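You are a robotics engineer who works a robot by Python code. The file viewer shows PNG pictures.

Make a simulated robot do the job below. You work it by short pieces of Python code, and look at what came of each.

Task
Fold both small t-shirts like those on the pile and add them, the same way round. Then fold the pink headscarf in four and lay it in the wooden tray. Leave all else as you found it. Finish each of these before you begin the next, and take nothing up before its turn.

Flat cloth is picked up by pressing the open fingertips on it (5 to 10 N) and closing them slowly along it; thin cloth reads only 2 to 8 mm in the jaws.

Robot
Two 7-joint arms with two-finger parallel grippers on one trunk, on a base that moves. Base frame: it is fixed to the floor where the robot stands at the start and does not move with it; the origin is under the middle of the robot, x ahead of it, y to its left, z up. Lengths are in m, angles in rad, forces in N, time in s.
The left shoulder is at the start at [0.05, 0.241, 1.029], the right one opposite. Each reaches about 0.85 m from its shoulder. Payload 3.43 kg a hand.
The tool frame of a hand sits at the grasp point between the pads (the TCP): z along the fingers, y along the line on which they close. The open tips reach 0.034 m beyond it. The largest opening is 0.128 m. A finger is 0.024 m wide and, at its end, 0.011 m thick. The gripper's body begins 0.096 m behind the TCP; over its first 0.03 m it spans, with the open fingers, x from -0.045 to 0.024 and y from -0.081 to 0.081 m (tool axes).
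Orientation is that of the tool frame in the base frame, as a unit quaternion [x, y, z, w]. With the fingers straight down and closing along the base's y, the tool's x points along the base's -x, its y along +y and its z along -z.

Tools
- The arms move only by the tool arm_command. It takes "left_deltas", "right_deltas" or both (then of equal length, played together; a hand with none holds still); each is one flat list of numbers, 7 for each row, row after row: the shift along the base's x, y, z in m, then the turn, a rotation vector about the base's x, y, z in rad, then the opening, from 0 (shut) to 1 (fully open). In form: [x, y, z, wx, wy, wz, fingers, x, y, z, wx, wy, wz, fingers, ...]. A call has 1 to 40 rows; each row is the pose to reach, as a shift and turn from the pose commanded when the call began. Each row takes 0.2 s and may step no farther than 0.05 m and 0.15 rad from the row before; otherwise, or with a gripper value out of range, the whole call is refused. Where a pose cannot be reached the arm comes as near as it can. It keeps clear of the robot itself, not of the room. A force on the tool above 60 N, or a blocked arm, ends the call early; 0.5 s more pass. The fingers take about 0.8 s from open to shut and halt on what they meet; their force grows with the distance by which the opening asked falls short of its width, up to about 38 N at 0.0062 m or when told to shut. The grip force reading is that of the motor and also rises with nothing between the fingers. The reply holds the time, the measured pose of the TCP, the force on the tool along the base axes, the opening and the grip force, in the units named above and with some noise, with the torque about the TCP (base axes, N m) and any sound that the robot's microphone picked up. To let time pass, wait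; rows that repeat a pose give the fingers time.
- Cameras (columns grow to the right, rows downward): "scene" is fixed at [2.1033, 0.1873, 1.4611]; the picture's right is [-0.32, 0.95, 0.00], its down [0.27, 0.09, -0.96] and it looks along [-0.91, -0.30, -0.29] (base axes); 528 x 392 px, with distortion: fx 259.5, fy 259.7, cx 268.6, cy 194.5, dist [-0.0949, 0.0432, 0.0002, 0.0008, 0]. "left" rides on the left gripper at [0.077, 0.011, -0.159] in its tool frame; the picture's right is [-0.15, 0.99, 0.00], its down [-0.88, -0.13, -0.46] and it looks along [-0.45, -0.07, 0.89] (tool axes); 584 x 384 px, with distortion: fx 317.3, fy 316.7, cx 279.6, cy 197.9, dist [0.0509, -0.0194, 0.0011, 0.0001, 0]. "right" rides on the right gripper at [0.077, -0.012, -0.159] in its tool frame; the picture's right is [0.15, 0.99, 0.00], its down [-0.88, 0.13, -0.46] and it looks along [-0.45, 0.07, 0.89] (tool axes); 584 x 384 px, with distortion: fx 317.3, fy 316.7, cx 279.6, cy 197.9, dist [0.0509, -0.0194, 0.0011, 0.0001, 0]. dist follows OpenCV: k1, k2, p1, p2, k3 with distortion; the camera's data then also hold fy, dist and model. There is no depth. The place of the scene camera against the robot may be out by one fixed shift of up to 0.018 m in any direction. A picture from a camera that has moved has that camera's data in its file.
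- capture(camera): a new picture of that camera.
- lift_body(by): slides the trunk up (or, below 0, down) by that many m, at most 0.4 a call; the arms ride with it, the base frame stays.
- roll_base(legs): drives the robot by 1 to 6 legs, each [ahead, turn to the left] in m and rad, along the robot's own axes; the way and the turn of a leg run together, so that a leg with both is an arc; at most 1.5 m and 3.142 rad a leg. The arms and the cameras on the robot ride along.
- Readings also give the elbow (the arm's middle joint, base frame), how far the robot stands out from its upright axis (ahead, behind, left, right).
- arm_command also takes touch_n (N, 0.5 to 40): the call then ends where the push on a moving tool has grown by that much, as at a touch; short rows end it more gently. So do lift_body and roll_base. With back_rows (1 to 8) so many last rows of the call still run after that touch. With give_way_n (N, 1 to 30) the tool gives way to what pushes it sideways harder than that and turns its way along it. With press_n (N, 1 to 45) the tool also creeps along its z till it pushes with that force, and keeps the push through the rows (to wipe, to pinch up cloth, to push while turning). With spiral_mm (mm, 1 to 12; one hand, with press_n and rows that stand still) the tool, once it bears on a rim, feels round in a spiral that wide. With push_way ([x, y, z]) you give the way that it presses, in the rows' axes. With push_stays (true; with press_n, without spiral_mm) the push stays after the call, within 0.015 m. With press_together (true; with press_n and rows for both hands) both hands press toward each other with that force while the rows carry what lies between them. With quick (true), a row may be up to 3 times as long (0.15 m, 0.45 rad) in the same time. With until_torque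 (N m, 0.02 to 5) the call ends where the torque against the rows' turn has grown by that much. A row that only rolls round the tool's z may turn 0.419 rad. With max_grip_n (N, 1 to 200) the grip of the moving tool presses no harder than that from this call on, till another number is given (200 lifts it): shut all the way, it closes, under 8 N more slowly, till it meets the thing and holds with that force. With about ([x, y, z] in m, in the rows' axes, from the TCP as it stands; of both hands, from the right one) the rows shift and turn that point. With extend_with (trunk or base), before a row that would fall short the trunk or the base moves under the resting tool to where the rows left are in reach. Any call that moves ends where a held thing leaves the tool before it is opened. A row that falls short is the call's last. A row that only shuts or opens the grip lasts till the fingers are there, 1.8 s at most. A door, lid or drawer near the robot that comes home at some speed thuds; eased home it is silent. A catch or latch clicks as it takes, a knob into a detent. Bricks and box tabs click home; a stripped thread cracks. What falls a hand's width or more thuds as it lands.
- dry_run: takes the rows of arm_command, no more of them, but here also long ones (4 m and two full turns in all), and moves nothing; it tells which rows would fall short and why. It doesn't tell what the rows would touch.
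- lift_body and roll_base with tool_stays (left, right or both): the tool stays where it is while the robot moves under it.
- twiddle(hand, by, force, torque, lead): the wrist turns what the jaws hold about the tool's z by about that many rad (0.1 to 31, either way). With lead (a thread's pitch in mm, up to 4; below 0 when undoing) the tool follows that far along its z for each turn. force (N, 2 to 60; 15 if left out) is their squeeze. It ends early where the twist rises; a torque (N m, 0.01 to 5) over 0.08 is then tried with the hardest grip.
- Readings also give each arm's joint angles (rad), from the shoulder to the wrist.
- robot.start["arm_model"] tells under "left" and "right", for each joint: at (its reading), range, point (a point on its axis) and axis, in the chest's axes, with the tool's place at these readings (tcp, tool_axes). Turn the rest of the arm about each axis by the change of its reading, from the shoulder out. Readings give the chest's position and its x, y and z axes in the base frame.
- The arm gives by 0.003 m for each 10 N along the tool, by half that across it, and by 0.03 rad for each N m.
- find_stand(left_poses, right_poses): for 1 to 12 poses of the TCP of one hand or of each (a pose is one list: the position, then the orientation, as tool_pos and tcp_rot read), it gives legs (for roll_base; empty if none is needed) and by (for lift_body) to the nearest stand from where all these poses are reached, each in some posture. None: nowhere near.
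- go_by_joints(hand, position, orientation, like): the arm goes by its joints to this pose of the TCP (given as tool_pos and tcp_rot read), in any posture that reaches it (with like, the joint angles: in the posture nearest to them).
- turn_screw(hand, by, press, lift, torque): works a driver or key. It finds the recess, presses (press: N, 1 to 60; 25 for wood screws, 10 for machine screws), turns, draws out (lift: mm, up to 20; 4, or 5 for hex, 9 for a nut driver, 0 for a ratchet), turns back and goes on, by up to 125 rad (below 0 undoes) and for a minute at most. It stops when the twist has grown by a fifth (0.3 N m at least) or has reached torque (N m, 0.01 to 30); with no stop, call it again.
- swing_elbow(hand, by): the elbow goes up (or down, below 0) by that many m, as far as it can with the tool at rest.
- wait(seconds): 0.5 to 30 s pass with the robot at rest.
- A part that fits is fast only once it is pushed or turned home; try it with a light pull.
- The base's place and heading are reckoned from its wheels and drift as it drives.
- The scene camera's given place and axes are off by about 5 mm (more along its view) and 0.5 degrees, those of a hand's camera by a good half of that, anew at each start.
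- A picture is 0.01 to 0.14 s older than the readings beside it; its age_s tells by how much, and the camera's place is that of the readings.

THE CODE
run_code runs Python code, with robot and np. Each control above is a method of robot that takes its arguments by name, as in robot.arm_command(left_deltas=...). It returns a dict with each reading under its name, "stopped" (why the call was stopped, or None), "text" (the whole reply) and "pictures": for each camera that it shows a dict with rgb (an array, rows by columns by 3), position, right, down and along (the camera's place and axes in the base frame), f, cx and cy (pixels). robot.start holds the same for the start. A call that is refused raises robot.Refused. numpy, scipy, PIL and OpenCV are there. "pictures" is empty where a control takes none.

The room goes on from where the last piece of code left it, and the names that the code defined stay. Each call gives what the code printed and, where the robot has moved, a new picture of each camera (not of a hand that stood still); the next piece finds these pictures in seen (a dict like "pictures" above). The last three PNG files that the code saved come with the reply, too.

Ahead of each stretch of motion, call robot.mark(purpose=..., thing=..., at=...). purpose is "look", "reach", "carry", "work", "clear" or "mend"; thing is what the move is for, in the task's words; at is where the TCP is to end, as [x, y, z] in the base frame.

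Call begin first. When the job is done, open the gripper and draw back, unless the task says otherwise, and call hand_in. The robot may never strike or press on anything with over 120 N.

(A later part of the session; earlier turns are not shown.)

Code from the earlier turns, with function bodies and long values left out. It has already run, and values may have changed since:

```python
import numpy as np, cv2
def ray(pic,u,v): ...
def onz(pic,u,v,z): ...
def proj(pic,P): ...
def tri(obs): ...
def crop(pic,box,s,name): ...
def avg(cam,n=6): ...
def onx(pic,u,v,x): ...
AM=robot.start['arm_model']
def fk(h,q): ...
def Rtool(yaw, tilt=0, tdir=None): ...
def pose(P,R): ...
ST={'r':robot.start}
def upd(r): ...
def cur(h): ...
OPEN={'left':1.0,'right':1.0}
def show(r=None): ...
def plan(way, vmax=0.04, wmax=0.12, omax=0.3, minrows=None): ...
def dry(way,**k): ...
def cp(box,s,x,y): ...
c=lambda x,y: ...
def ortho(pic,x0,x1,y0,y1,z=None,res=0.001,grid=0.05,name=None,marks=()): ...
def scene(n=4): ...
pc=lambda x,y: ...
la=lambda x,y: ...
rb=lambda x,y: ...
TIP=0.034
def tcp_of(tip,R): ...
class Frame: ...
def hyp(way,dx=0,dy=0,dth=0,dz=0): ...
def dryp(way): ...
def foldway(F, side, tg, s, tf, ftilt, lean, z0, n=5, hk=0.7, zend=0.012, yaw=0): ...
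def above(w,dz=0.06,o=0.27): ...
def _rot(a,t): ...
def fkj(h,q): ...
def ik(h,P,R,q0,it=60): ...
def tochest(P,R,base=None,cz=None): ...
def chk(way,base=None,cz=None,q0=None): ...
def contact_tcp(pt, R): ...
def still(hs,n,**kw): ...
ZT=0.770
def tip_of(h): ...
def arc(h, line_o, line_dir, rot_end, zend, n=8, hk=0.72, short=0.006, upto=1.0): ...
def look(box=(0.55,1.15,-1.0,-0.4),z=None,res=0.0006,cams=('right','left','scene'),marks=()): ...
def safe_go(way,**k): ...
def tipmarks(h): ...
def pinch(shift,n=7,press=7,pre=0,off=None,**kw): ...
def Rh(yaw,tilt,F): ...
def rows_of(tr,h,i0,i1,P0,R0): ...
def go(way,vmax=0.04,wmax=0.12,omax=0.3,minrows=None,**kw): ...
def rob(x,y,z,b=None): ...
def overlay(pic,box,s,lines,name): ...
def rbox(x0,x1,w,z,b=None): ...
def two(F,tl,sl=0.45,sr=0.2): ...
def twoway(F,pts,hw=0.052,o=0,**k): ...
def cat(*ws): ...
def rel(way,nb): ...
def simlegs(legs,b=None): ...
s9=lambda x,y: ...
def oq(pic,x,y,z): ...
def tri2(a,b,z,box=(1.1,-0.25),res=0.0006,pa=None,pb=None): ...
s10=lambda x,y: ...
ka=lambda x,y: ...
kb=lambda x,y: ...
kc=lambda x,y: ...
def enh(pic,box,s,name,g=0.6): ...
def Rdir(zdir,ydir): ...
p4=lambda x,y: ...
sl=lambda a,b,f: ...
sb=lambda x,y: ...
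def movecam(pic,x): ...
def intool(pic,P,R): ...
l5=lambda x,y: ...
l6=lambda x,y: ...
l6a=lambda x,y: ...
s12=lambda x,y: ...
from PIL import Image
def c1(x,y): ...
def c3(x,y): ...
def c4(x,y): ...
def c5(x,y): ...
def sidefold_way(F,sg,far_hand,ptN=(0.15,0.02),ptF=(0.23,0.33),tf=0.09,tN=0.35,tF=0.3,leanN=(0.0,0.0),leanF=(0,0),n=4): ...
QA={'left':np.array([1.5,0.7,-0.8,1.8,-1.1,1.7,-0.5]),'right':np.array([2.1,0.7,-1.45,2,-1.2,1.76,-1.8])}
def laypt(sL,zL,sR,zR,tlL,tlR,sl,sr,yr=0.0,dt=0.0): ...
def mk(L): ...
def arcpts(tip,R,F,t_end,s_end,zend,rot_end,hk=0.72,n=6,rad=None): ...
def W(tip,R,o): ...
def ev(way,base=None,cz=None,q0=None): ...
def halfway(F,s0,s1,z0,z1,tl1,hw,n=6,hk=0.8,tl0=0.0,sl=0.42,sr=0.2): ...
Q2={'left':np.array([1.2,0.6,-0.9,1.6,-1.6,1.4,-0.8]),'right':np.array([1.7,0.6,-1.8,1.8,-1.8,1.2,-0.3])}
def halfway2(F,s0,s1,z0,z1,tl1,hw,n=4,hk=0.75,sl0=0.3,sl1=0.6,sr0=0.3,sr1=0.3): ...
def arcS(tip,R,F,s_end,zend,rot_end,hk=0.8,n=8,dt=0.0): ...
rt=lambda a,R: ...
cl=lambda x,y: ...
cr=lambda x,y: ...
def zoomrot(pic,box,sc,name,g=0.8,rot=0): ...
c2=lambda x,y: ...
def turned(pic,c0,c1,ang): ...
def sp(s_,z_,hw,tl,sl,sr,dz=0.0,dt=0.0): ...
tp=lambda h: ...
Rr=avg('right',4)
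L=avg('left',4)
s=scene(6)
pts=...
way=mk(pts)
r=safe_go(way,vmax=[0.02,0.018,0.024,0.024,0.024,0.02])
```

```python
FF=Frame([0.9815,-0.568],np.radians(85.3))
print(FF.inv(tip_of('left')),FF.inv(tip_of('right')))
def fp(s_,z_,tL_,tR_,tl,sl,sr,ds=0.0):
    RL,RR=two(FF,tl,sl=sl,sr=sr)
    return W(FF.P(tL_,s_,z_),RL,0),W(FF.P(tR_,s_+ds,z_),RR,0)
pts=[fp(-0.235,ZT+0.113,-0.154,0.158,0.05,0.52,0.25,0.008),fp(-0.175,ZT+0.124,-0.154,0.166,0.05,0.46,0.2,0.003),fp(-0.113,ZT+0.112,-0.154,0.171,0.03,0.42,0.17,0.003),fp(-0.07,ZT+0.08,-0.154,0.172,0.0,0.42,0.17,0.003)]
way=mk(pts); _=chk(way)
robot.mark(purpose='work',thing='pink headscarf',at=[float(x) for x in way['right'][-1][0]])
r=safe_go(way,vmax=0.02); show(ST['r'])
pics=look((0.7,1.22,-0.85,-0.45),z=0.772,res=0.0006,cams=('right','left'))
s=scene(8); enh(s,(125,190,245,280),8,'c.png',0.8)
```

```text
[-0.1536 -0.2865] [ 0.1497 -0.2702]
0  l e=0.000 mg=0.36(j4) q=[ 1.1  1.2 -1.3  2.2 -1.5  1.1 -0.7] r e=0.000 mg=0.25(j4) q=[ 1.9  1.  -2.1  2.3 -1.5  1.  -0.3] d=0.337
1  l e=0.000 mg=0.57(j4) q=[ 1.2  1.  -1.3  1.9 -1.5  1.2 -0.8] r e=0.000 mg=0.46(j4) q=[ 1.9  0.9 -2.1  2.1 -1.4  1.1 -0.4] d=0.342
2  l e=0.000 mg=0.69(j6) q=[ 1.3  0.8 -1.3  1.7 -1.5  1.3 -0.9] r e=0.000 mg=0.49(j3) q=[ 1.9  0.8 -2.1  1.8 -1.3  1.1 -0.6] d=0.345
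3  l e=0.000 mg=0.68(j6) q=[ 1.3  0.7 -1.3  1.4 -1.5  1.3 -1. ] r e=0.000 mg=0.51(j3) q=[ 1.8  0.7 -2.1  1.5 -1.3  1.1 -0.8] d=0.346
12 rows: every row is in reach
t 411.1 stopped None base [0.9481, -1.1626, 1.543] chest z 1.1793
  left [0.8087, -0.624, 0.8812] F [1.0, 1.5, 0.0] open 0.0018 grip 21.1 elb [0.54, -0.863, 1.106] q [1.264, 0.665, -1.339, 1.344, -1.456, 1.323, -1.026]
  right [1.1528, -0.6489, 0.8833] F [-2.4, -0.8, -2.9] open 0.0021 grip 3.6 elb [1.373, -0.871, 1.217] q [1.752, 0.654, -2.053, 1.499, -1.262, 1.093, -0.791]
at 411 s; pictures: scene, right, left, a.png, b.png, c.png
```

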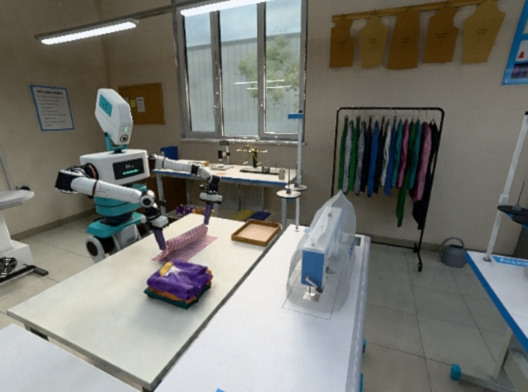

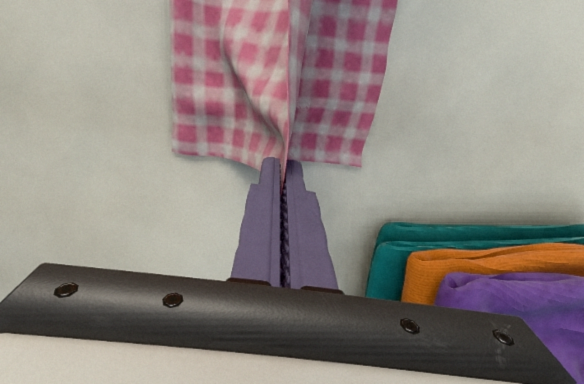

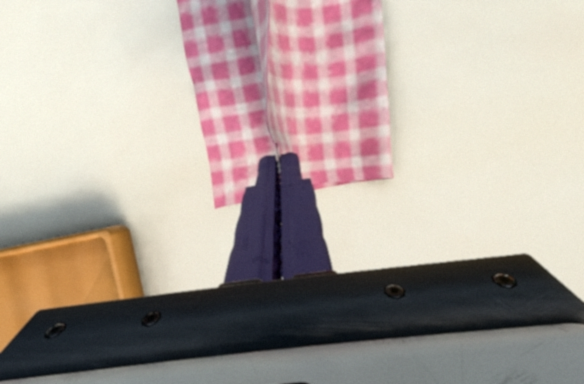

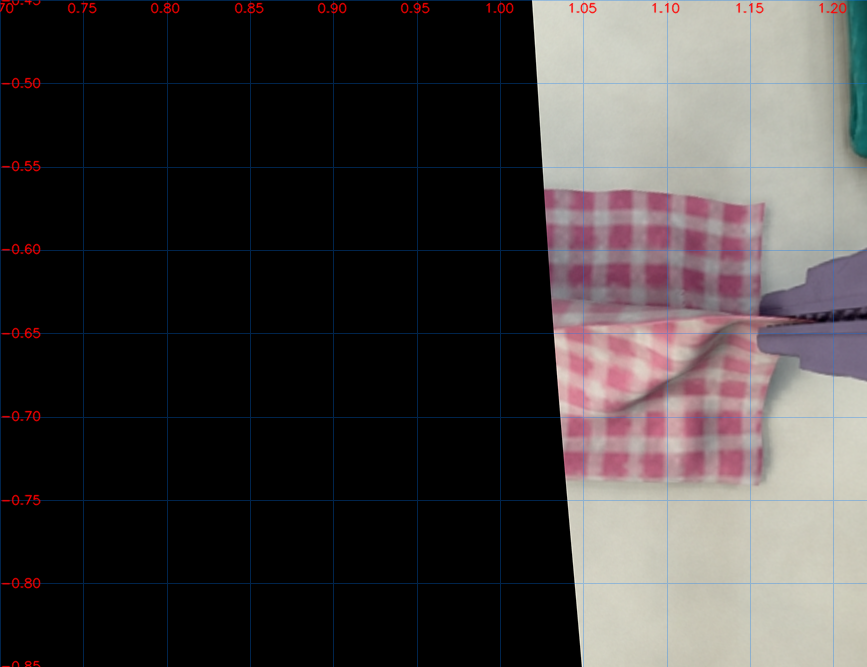

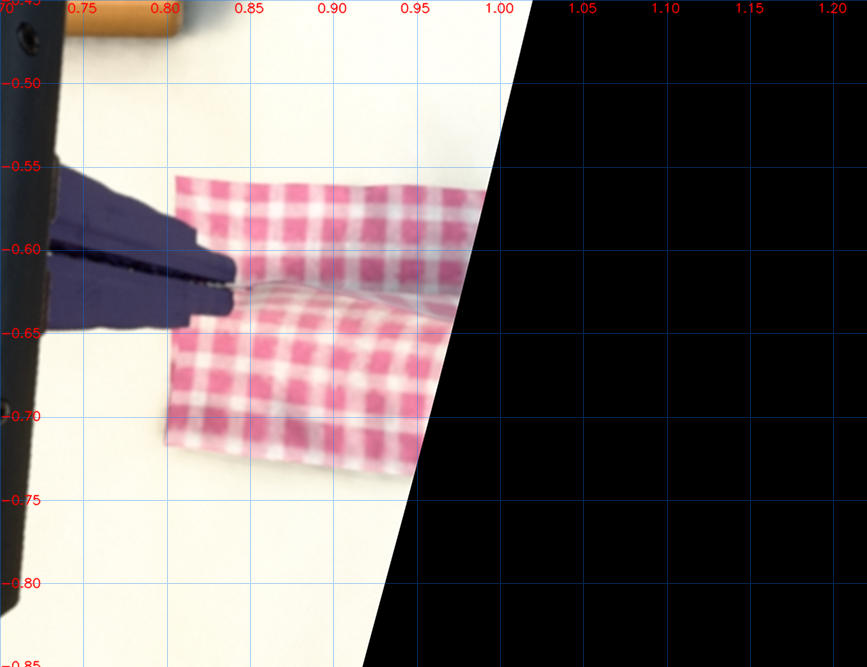

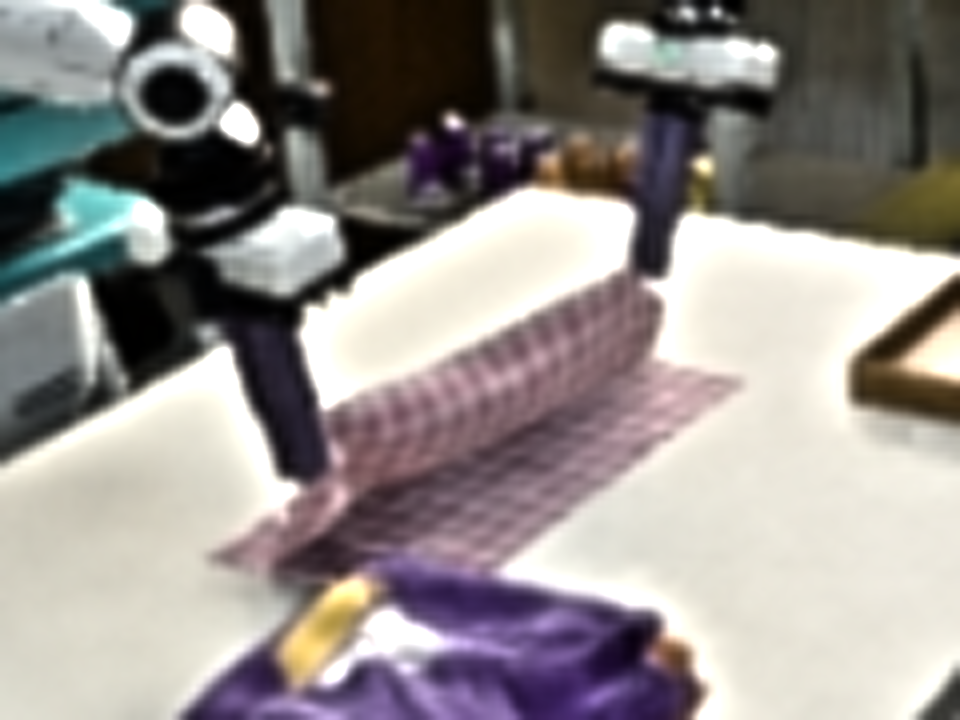

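```python
Rr=avg('right',8); L=avg('left',8)
enh(Rr,(160,0,400,200),4.5,'a.png',0.9); enh(L,(170,0,410,220),4.4,'b.png',1.3)
print(tip_of('left'),tip_of('right'),FF.inv(tip_of('left')),FF.inv(tip_of('right')))
```

```text
[ 0.8226 -0.6251  0.8502] [ 1.1471 -0.6484  0.8498] [-0.1537 -0.0699] [ 0.1716 -0.0666]
at 411 s; pictures: a.png, b.png
```

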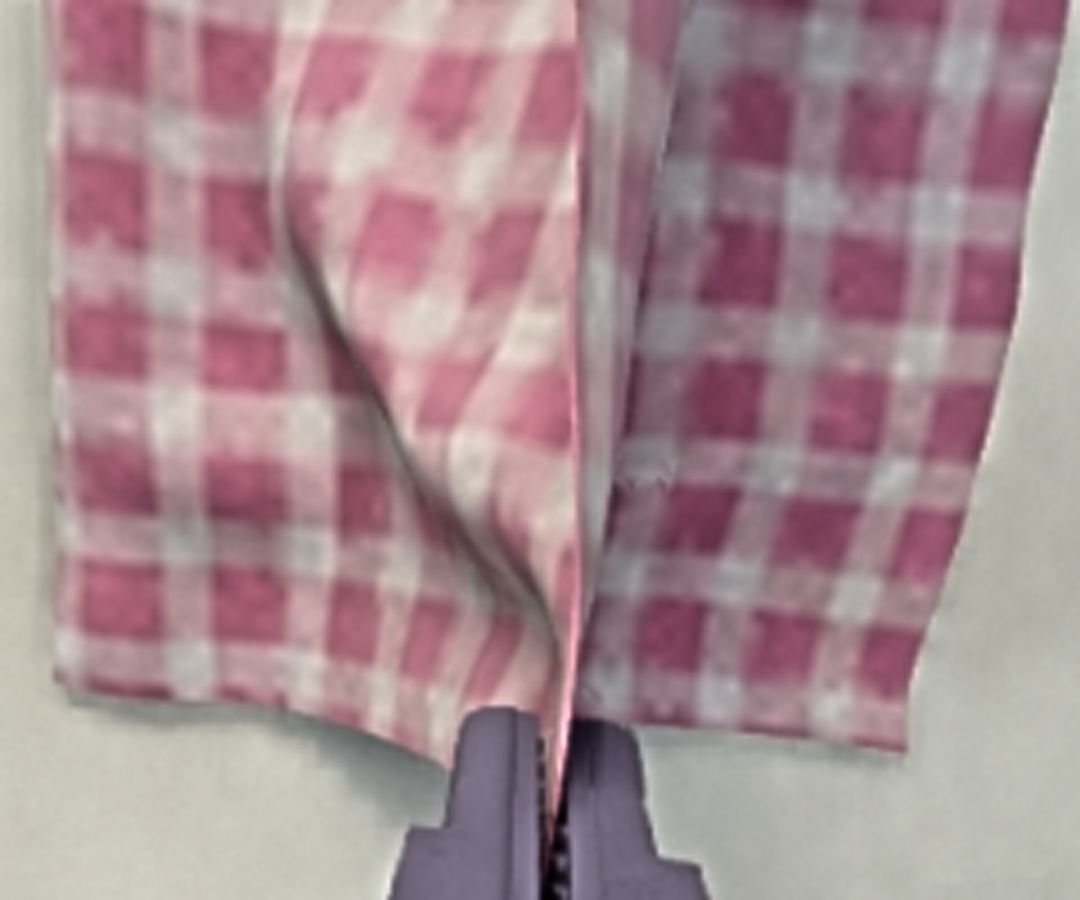

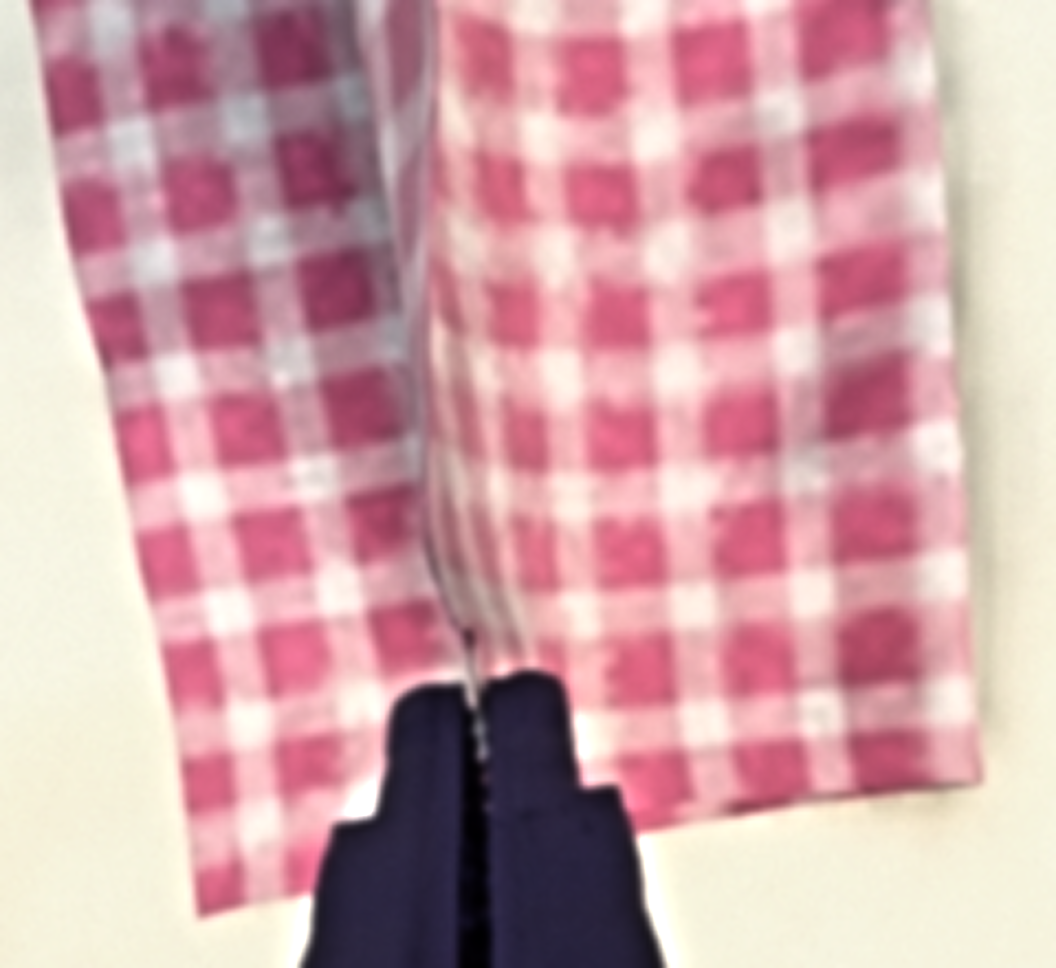

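```python
FF=Frame([0.982,-0.564],np.radians(87.0))
pts=[fp(-0.042,ZT+0.045,-0.156,0.171,0.0,0.42,0.17,0.002),fp(-0.028,ZT+0.016,-0.156,0.171,0.0,0.42,0.17,0.002)]
way=mk(pts)
r=safe_go(way,vmax=0.016); show(ST['r'])
pics=look((0.7,1.22,-0.85,-0.45),z=0.772,res=0.0006,cams=('right','left'))
s=scene(8); enh(s,(135,205,245,275),9,'c.png',0.8)
```

```text
6 rows: every row is in reach
t 413.0 stopped None base [0.9481, -1.1626, 1.543] chest z 1.1794
  left [0.8108, -0.5834, 0.8172] F [-0.2, 0.4, 0.2] open 0.0018 grip 22.0 elb [0.584, -0.846, 1.081] q [1.196, 0.503, -1.351, 1.016, -1.471, 1.25, -1.199]
  right [1.1575, -0.5992, 0.8199] F [-2.0, -0.7, -1.7] open 0.0021 grip 3.6 elb [1.332, -0.844, 1.168] q [1.56, 0.503, -2.012, 1.138, -1.225, 1.066, -1.002]
at 413 s; pictures: scene, right, left, a.png, b.png, c.png
```

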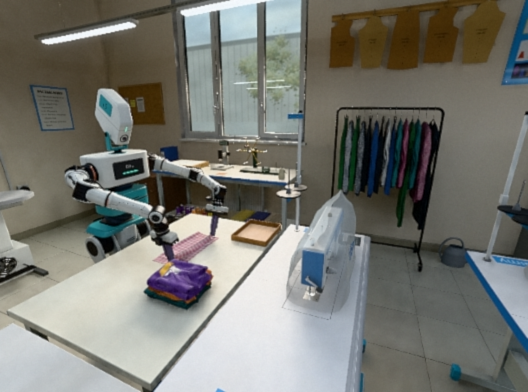

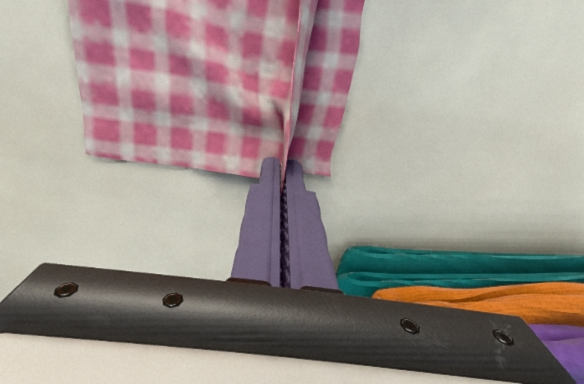

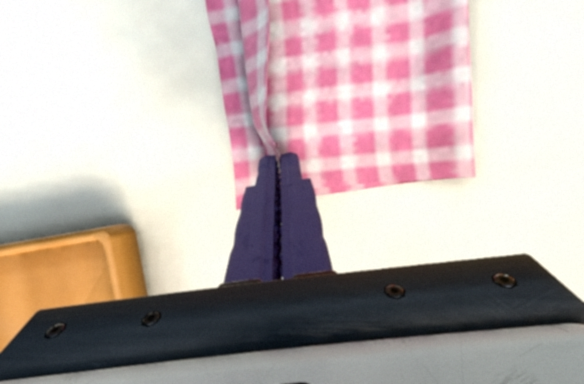

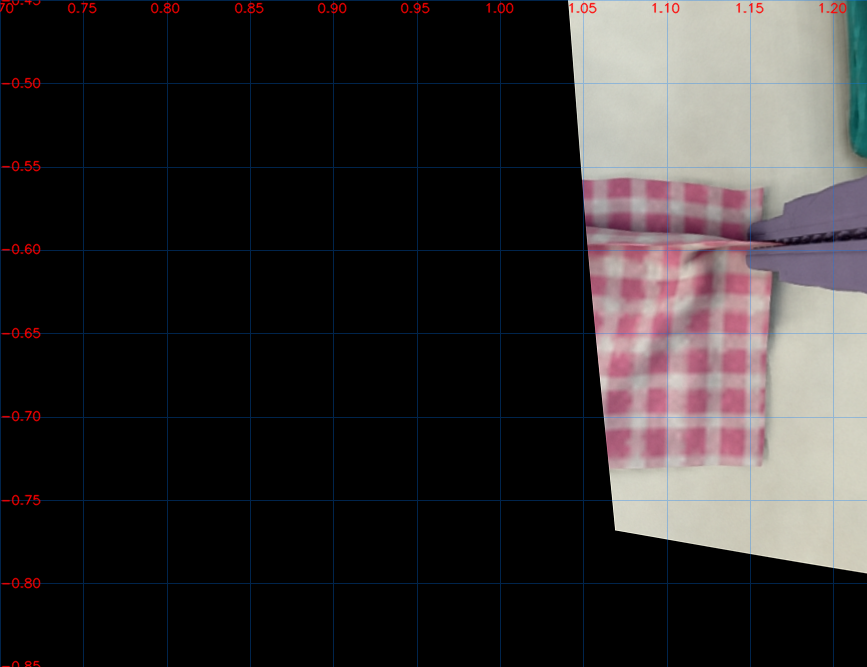

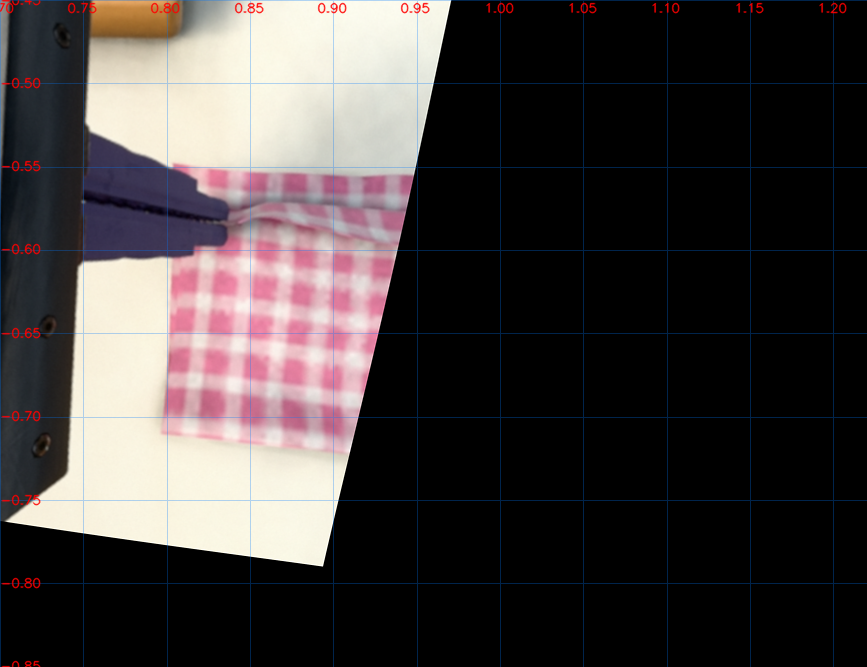

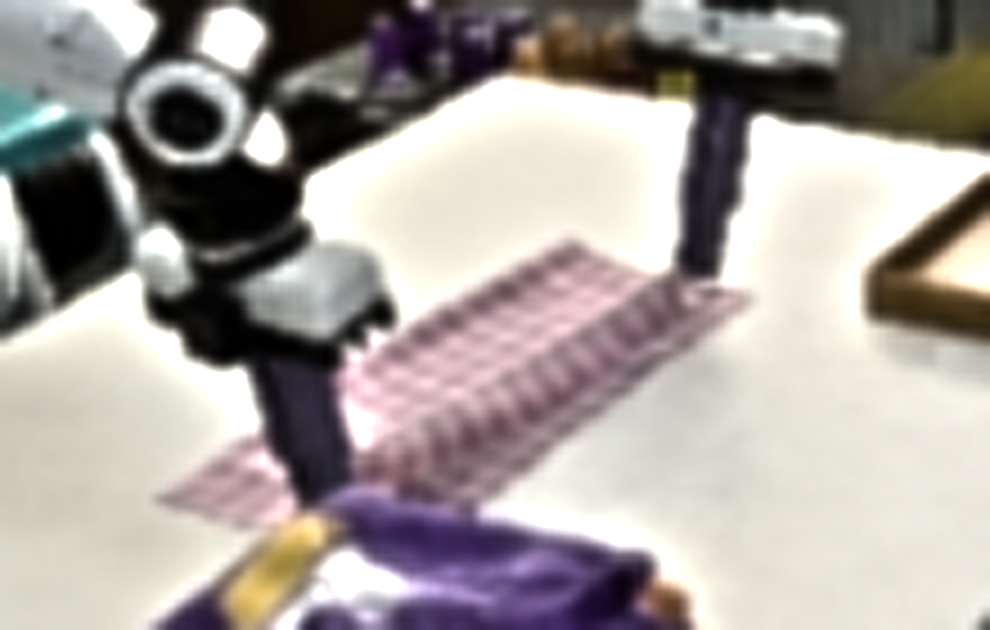

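```python
for tl_ in (-0.2,-0.28,-0.36):
    w=mk([fp(-0.028,ZT+0.016,-0.156,0.171,tl_,0.48,0.22,0.002)])
    print(tl_,ev(w),ev(w,cz=1.10))
```

```text
-0.2 (np.float64(0.0), np.float64(0.26), (0, 'l', 4)) (np.float64(0.0), np.float64(0.45), (0, 'l', 6))
-0.28 (np.float64(0.007), np.float64(-0.27), (0, 'l', 4)) (np.float64(0.0), np.float64(0.21), (0, 'l', 6))
-0.36 (np.float64(0.031), np.float64(-0.27), (0, 'r', 4)) (np.float64(0.011), np.float64(-0.16), (0, 'r', 4))
at 413 s; pictures: none, as the robot has not moved
```

```python
def fo(p,o): return tuple((w[0],w[1],o) for w in p)
pts=[fp(-0.029,ZT+0.016,-0.156,0.171,-0.2,0.48,0.22,0.002),
     fo(fp(-0.026,ZT+0.015,-0.156,0.171,-0.17,0.48,0.22,0.002),0.1),
     fo(fp(0.014,ZT+0.018,-0.156,0.171,0.15,0.45,0.2,0.002),0.14),
     fo(fp(0.015,ZT+0.085,-0.15,0.165,0.25,0.42,0.2,0.002),0.22)]
way=mk(pts)
robot.mark(purpose='work',thing='pink headscarf',at=[float(x) for x in way['right'][2][0]])
r=safe_go(way,vmax=[0.02,0.02,0.014,0.03],minrows=[3,3,0,0]); show(ST['r'])
pics=look((0.7,1.22,-0.85,-0.45),z=0.772,res=0.0006,cams=('right','left'))
s=scene(8); enh(s,(135,205,245,275),9,'c.png',0.8)
```

```text
11 rows: every row is in reach
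t 416.4 stopped None base [0.9481, -1.1626, 1.543] chest z 1.1803
  left [0.8197, -0.5482, 0.8853] F [0.1, 0.4, -0.7] open 0.0276 grip 0.1 elb [0.56, -0.849, 1.112] q [1.299, 0.592, -1.381, 1.222, -1.552, 1.105, -1.101]
  right [1.1536, -0.5647, 0.8875] F [-1.4, -0.5, -1.4] open 0.028 grip 0.2 elb [1.356, -0.859, 1.211] q [1.719, 0.59, -2.047, 1.342, -1.363, 0.904, -0.876]
at 416 s; pictures: scene, right, left, a.png, b.png, c.png
```

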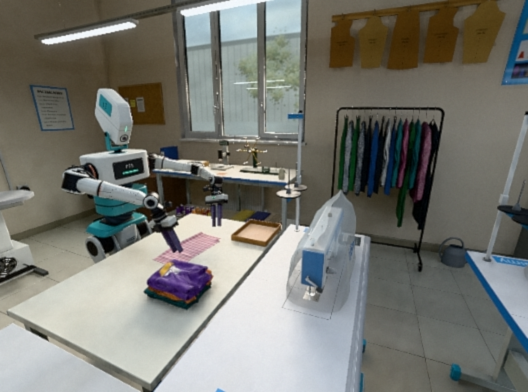

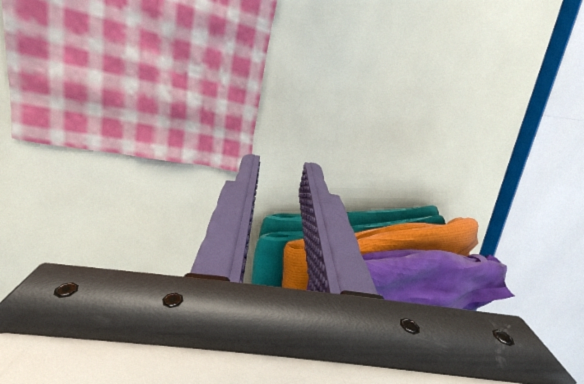

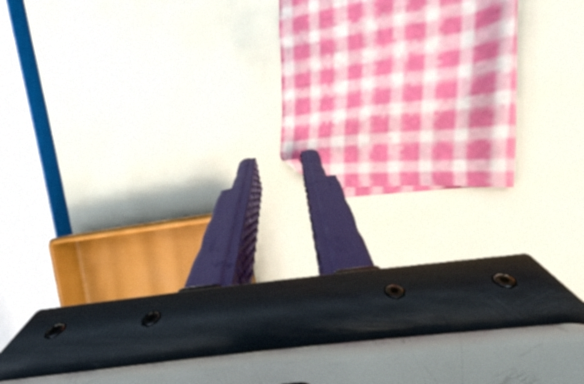

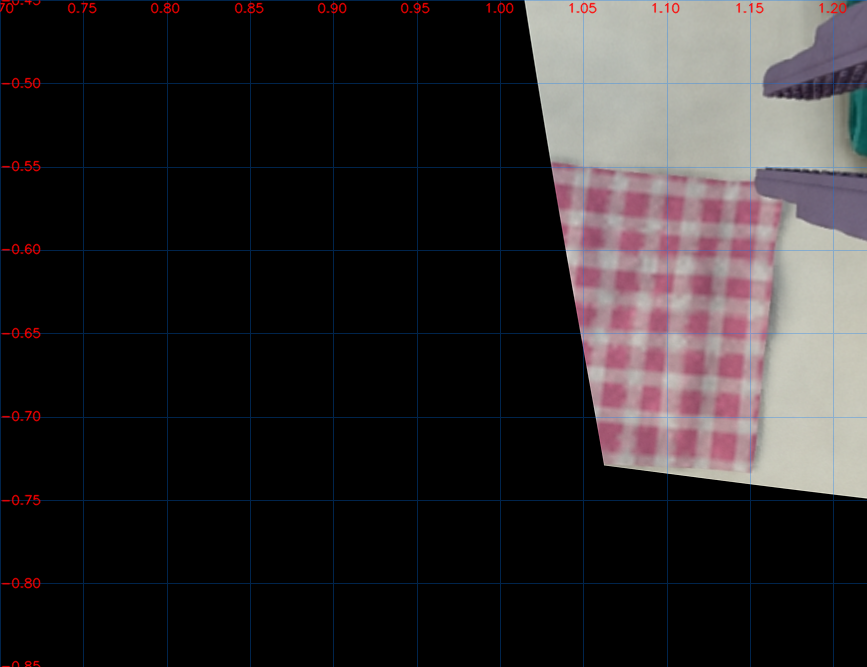

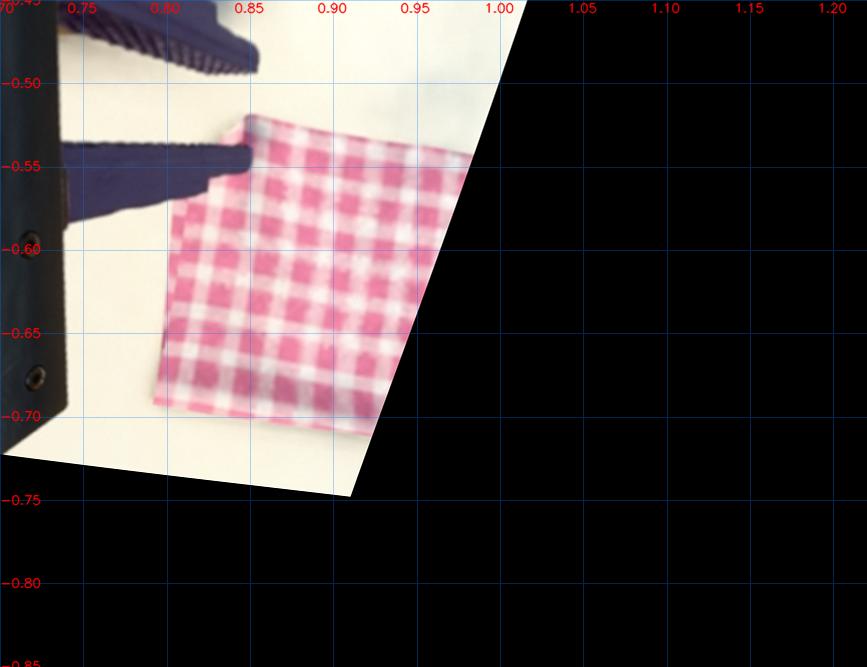

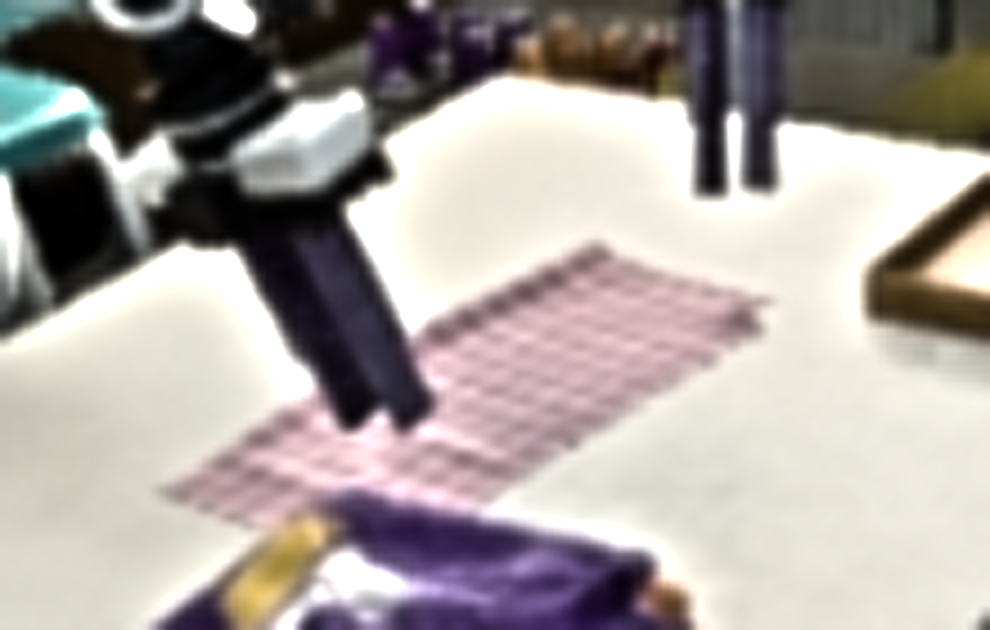

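```python
import inspect
print(TIP, ZT, OPEN)
show(ST['r']) if 'show' in globals() else None
```

```text
0.034 0.77 {'left': 0.22, 'right': 0.22}
t 416.4 stopped None base [0.9481, -1.1626, 1.543] chest z 1.1803
  left [0.8197, -0.5482, 0.8853] F [0.1, 0.4, -0.7] open 0.0276 grip 0.1 elb [0.56, -0.849, 1.112] q [1.299, 0.592, -1.381, 1.222, -1.552, 1.105, -1.101]
  right [1.1536, -0.5647, 0.8875] F [-1.4, -0.5, -1.4] open 0.028 grip 0.2 elb [1.356, -0.859, 1.211] q [1.719, 0.59, -2.047, 1.342, -1.363, 0.904, -0.876]
at 416 s; pictures: none, as the robot has not moved
```

```python
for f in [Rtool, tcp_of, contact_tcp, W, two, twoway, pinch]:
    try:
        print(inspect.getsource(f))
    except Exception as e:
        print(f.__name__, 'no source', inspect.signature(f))
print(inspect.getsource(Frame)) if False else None
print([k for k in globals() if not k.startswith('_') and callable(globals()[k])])
o=look(box=(0.5,1.3,-0.85,-0.15),res=0.0009)
```

```text
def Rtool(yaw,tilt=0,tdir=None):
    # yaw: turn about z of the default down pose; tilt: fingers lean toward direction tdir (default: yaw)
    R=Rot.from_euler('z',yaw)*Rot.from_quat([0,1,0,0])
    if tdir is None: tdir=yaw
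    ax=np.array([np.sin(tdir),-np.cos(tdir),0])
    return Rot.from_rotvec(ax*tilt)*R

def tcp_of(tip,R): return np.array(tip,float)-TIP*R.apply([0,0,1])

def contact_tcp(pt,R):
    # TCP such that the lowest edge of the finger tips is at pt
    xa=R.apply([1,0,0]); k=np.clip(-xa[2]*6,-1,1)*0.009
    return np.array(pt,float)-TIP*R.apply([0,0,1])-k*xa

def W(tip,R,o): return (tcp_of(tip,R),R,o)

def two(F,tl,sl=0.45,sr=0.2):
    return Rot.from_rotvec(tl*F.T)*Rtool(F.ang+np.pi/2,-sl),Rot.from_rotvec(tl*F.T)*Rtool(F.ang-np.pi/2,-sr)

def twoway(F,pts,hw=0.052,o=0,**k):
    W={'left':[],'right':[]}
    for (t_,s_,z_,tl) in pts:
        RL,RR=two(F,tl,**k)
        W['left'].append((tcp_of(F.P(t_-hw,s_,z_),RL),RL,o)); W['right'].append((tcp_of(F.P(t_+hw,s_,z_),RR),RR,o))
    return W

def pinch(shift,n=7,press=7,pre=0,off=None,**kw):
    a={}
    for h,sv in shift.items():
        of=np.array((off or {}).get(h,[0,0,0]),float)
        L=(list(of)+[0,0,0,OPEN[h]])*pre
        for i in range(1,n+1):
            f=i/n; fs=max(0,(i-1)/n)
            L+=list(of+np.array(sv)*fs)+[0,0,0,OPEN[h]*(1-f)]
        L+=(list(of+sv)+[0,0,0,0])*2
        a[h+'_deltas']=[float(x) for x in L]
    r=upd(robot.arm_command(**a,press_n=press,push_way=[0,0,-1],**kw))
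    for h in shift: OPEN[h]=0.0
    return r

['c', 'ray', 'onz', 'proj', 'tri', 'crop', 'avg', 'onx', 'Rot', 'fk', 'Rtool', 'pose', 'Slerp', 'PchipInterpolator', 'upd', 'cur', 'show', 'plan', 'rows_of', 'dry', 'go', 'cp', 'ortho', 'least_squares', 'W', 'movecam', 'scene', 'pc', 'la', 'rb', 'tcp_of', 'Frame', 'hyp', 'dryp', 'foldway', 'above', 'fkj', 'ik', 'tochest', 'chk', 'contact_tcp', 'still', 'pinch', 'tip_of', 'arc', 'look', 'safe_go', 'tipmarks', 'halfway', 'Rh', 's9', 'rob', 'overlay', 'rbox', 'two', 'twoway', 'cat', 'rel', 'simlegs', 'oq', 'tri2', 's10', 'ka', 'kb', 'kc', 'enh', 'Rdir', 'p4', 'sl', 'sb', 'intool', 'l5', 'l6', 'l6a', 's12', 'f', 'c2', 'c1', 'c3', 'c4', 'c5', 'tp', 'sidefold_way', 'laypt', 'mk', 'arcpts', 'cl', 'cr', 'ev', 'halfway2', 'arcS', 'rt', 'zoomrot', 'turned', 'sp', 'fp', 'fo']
at 416 s; pictures: a.png, b.png, c.png
```

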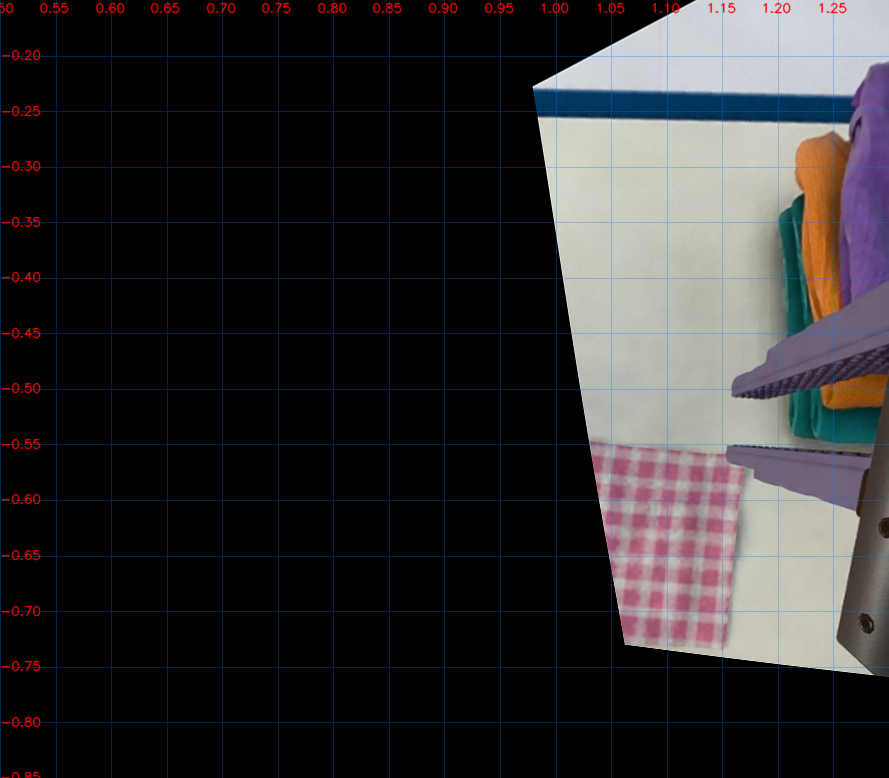

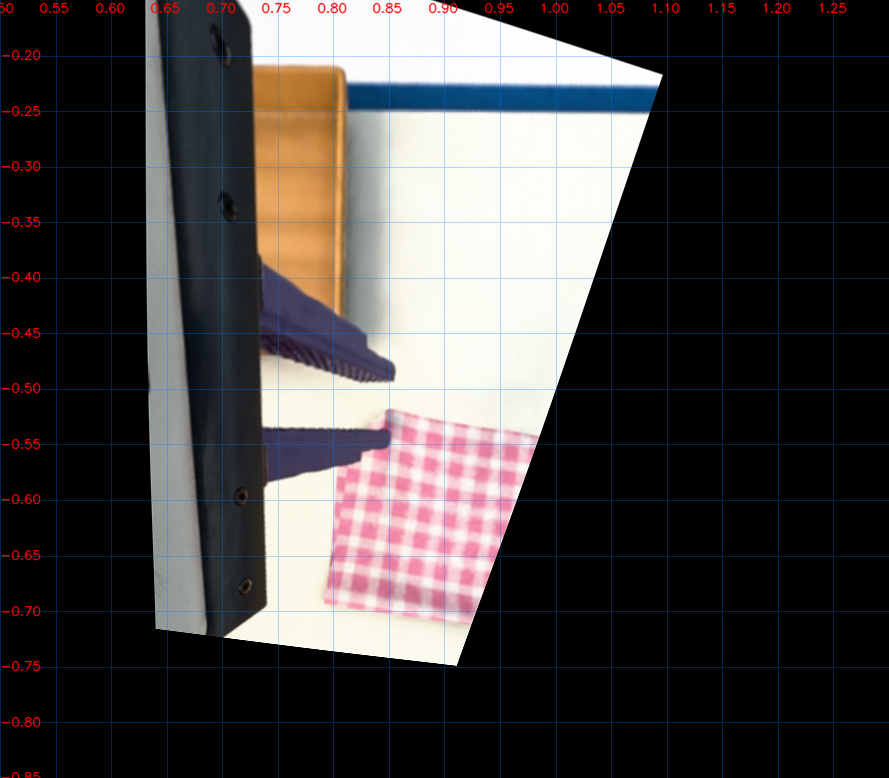

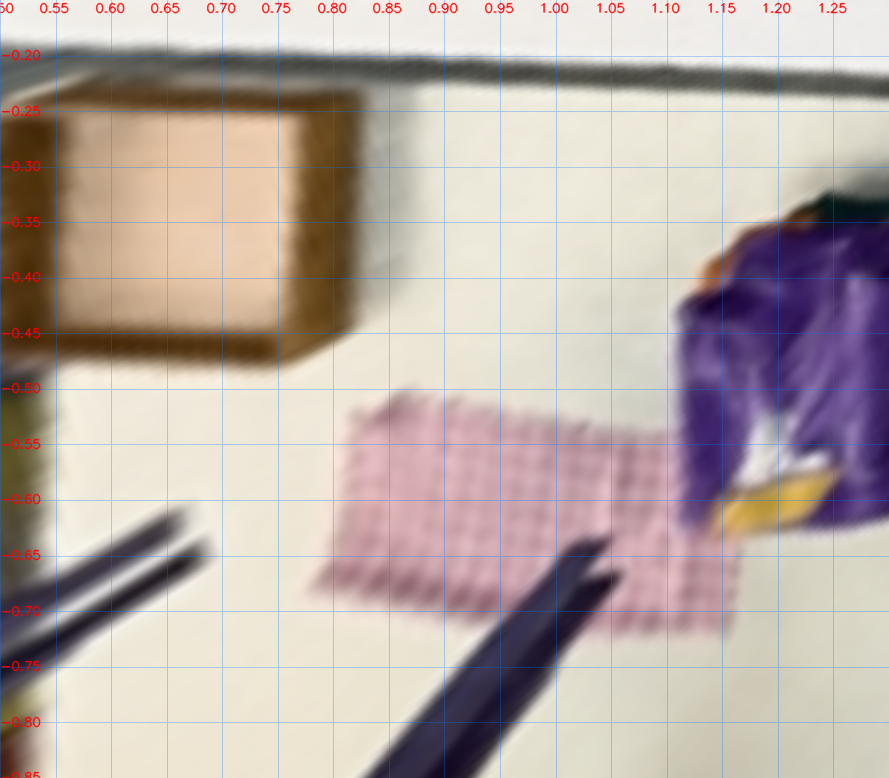

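```python
Image.fromarray(o['left']['rgb']).resize((1168,768),Image.BICUBIC).save('a.png')
Image.fromarray(o['right']['rgb']).resize((1168,768),Image.BICUBIC).save('b.png')
Image.fromarray(o['scene']['rgb']).resize((1056,784),Image.BICUBIC).save('c.png')
print(Q2,QA)
print(AM['left']['range'],AM['right']['range'])
```

```text
{'left': array([ 1.2,  0.6, -0.9,  1.6, -1.6,  1.4, -0.8]), 'right': array([ 1.7,  0.6, -1.8,  1.8, -1.8,  1.2, -0.3])} {'left': array([ 1.5,  0.7, -0.8,  1.8, -1.1,  1.7, -0.5]), 'right': array([ 2.1 ,  0.7 , -1.45,  2.  , -1.2 ,  1.76, -1.8 ])}
[[-1.15192, 2.96706], [-0.40143, 2.56563], [-2.56563, 2.56563], [0.03491, 2.51327], [-2.86234, 2.86234], [-2.00713, 2.00713], [-3.00197, 3.00197]] [[-1.15192, 2.96706], [-0.40143, 2.56563], [-2.56563, 2.56563], [0.03491, 2.51327], [-2.86234, 2.86234], [-2.00713, 2.00713], [-3.00197, 3.00197]]
at 416 s; pictures: a.png, b.png, c.png
```

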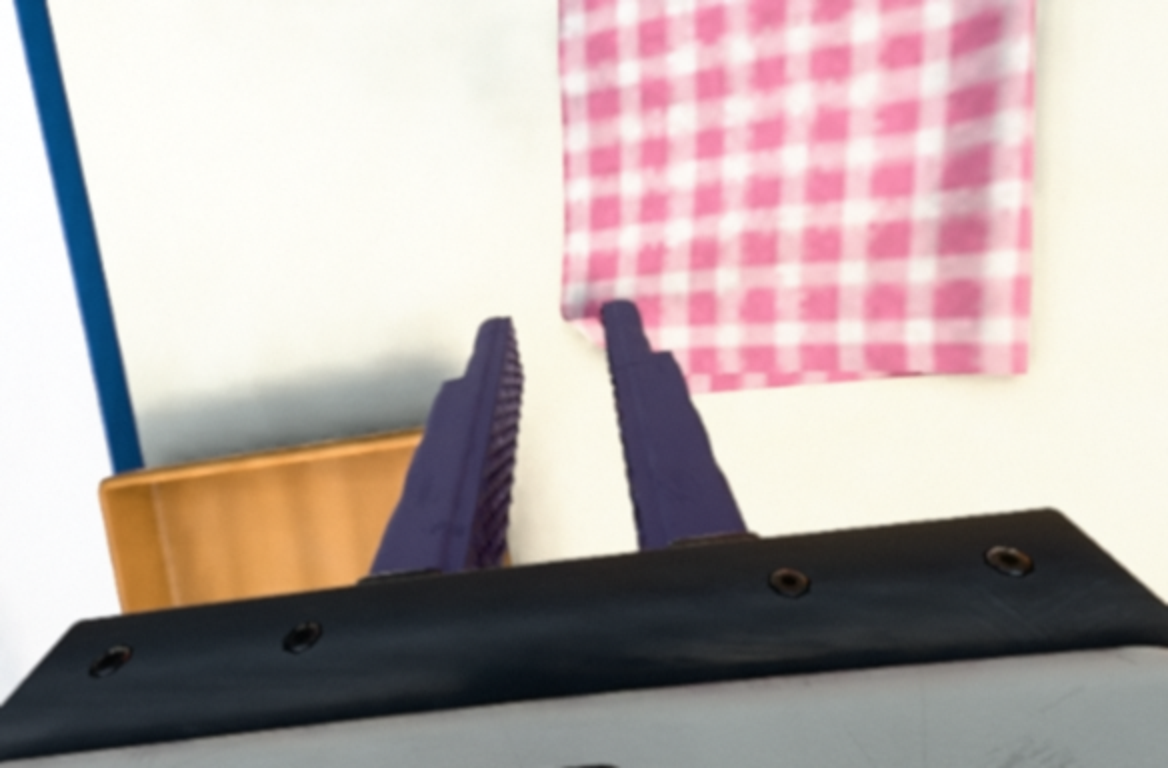

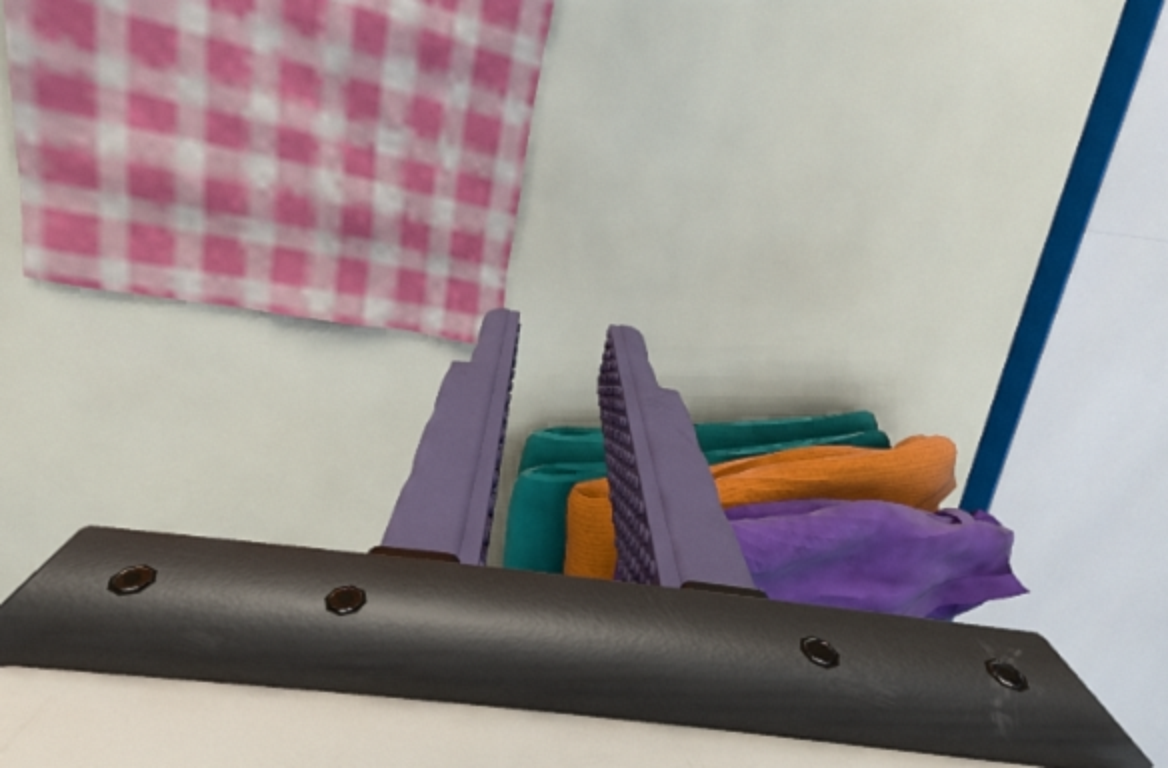

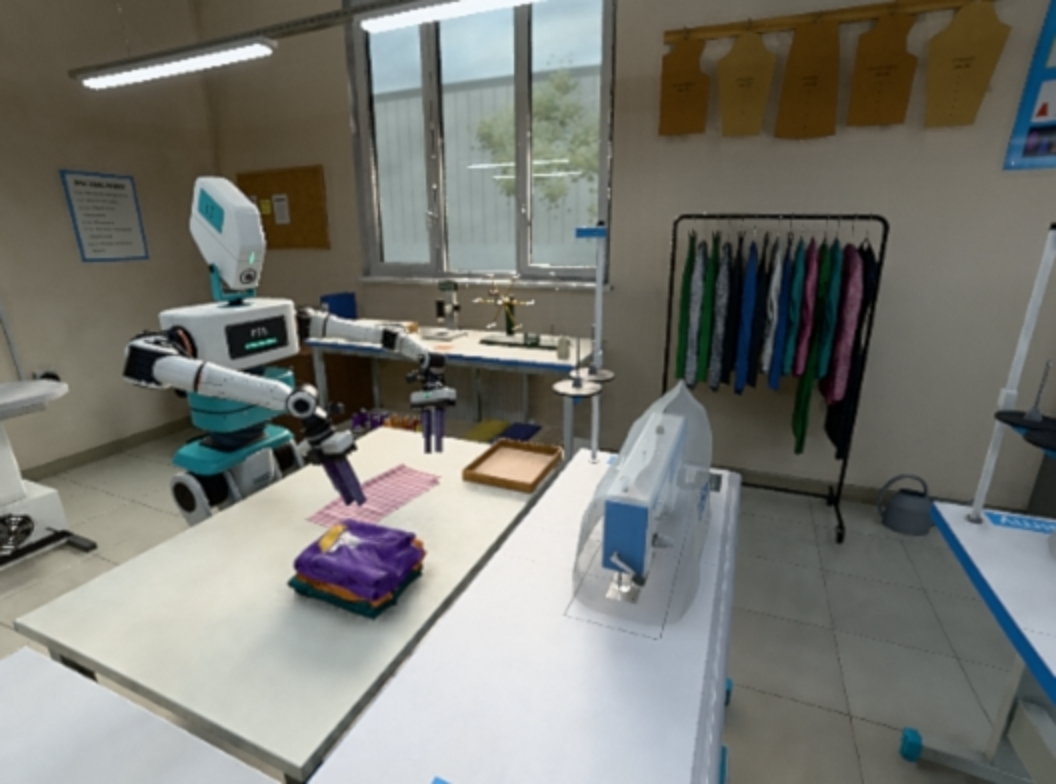

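```python
L=avg('left',8); Rr=avg('right',8); S=scene(16)
enh(L,(250,120,400,220),7,'a.png',g=1.0)
enh(Rr,(0,90,290,200),4,'b.png',g=0.8)
enh(S,(145,222,235,272),12,'c.png',g=0.9)
```

```text
at 416 s; pictures: a.png, b.png, c.png
```

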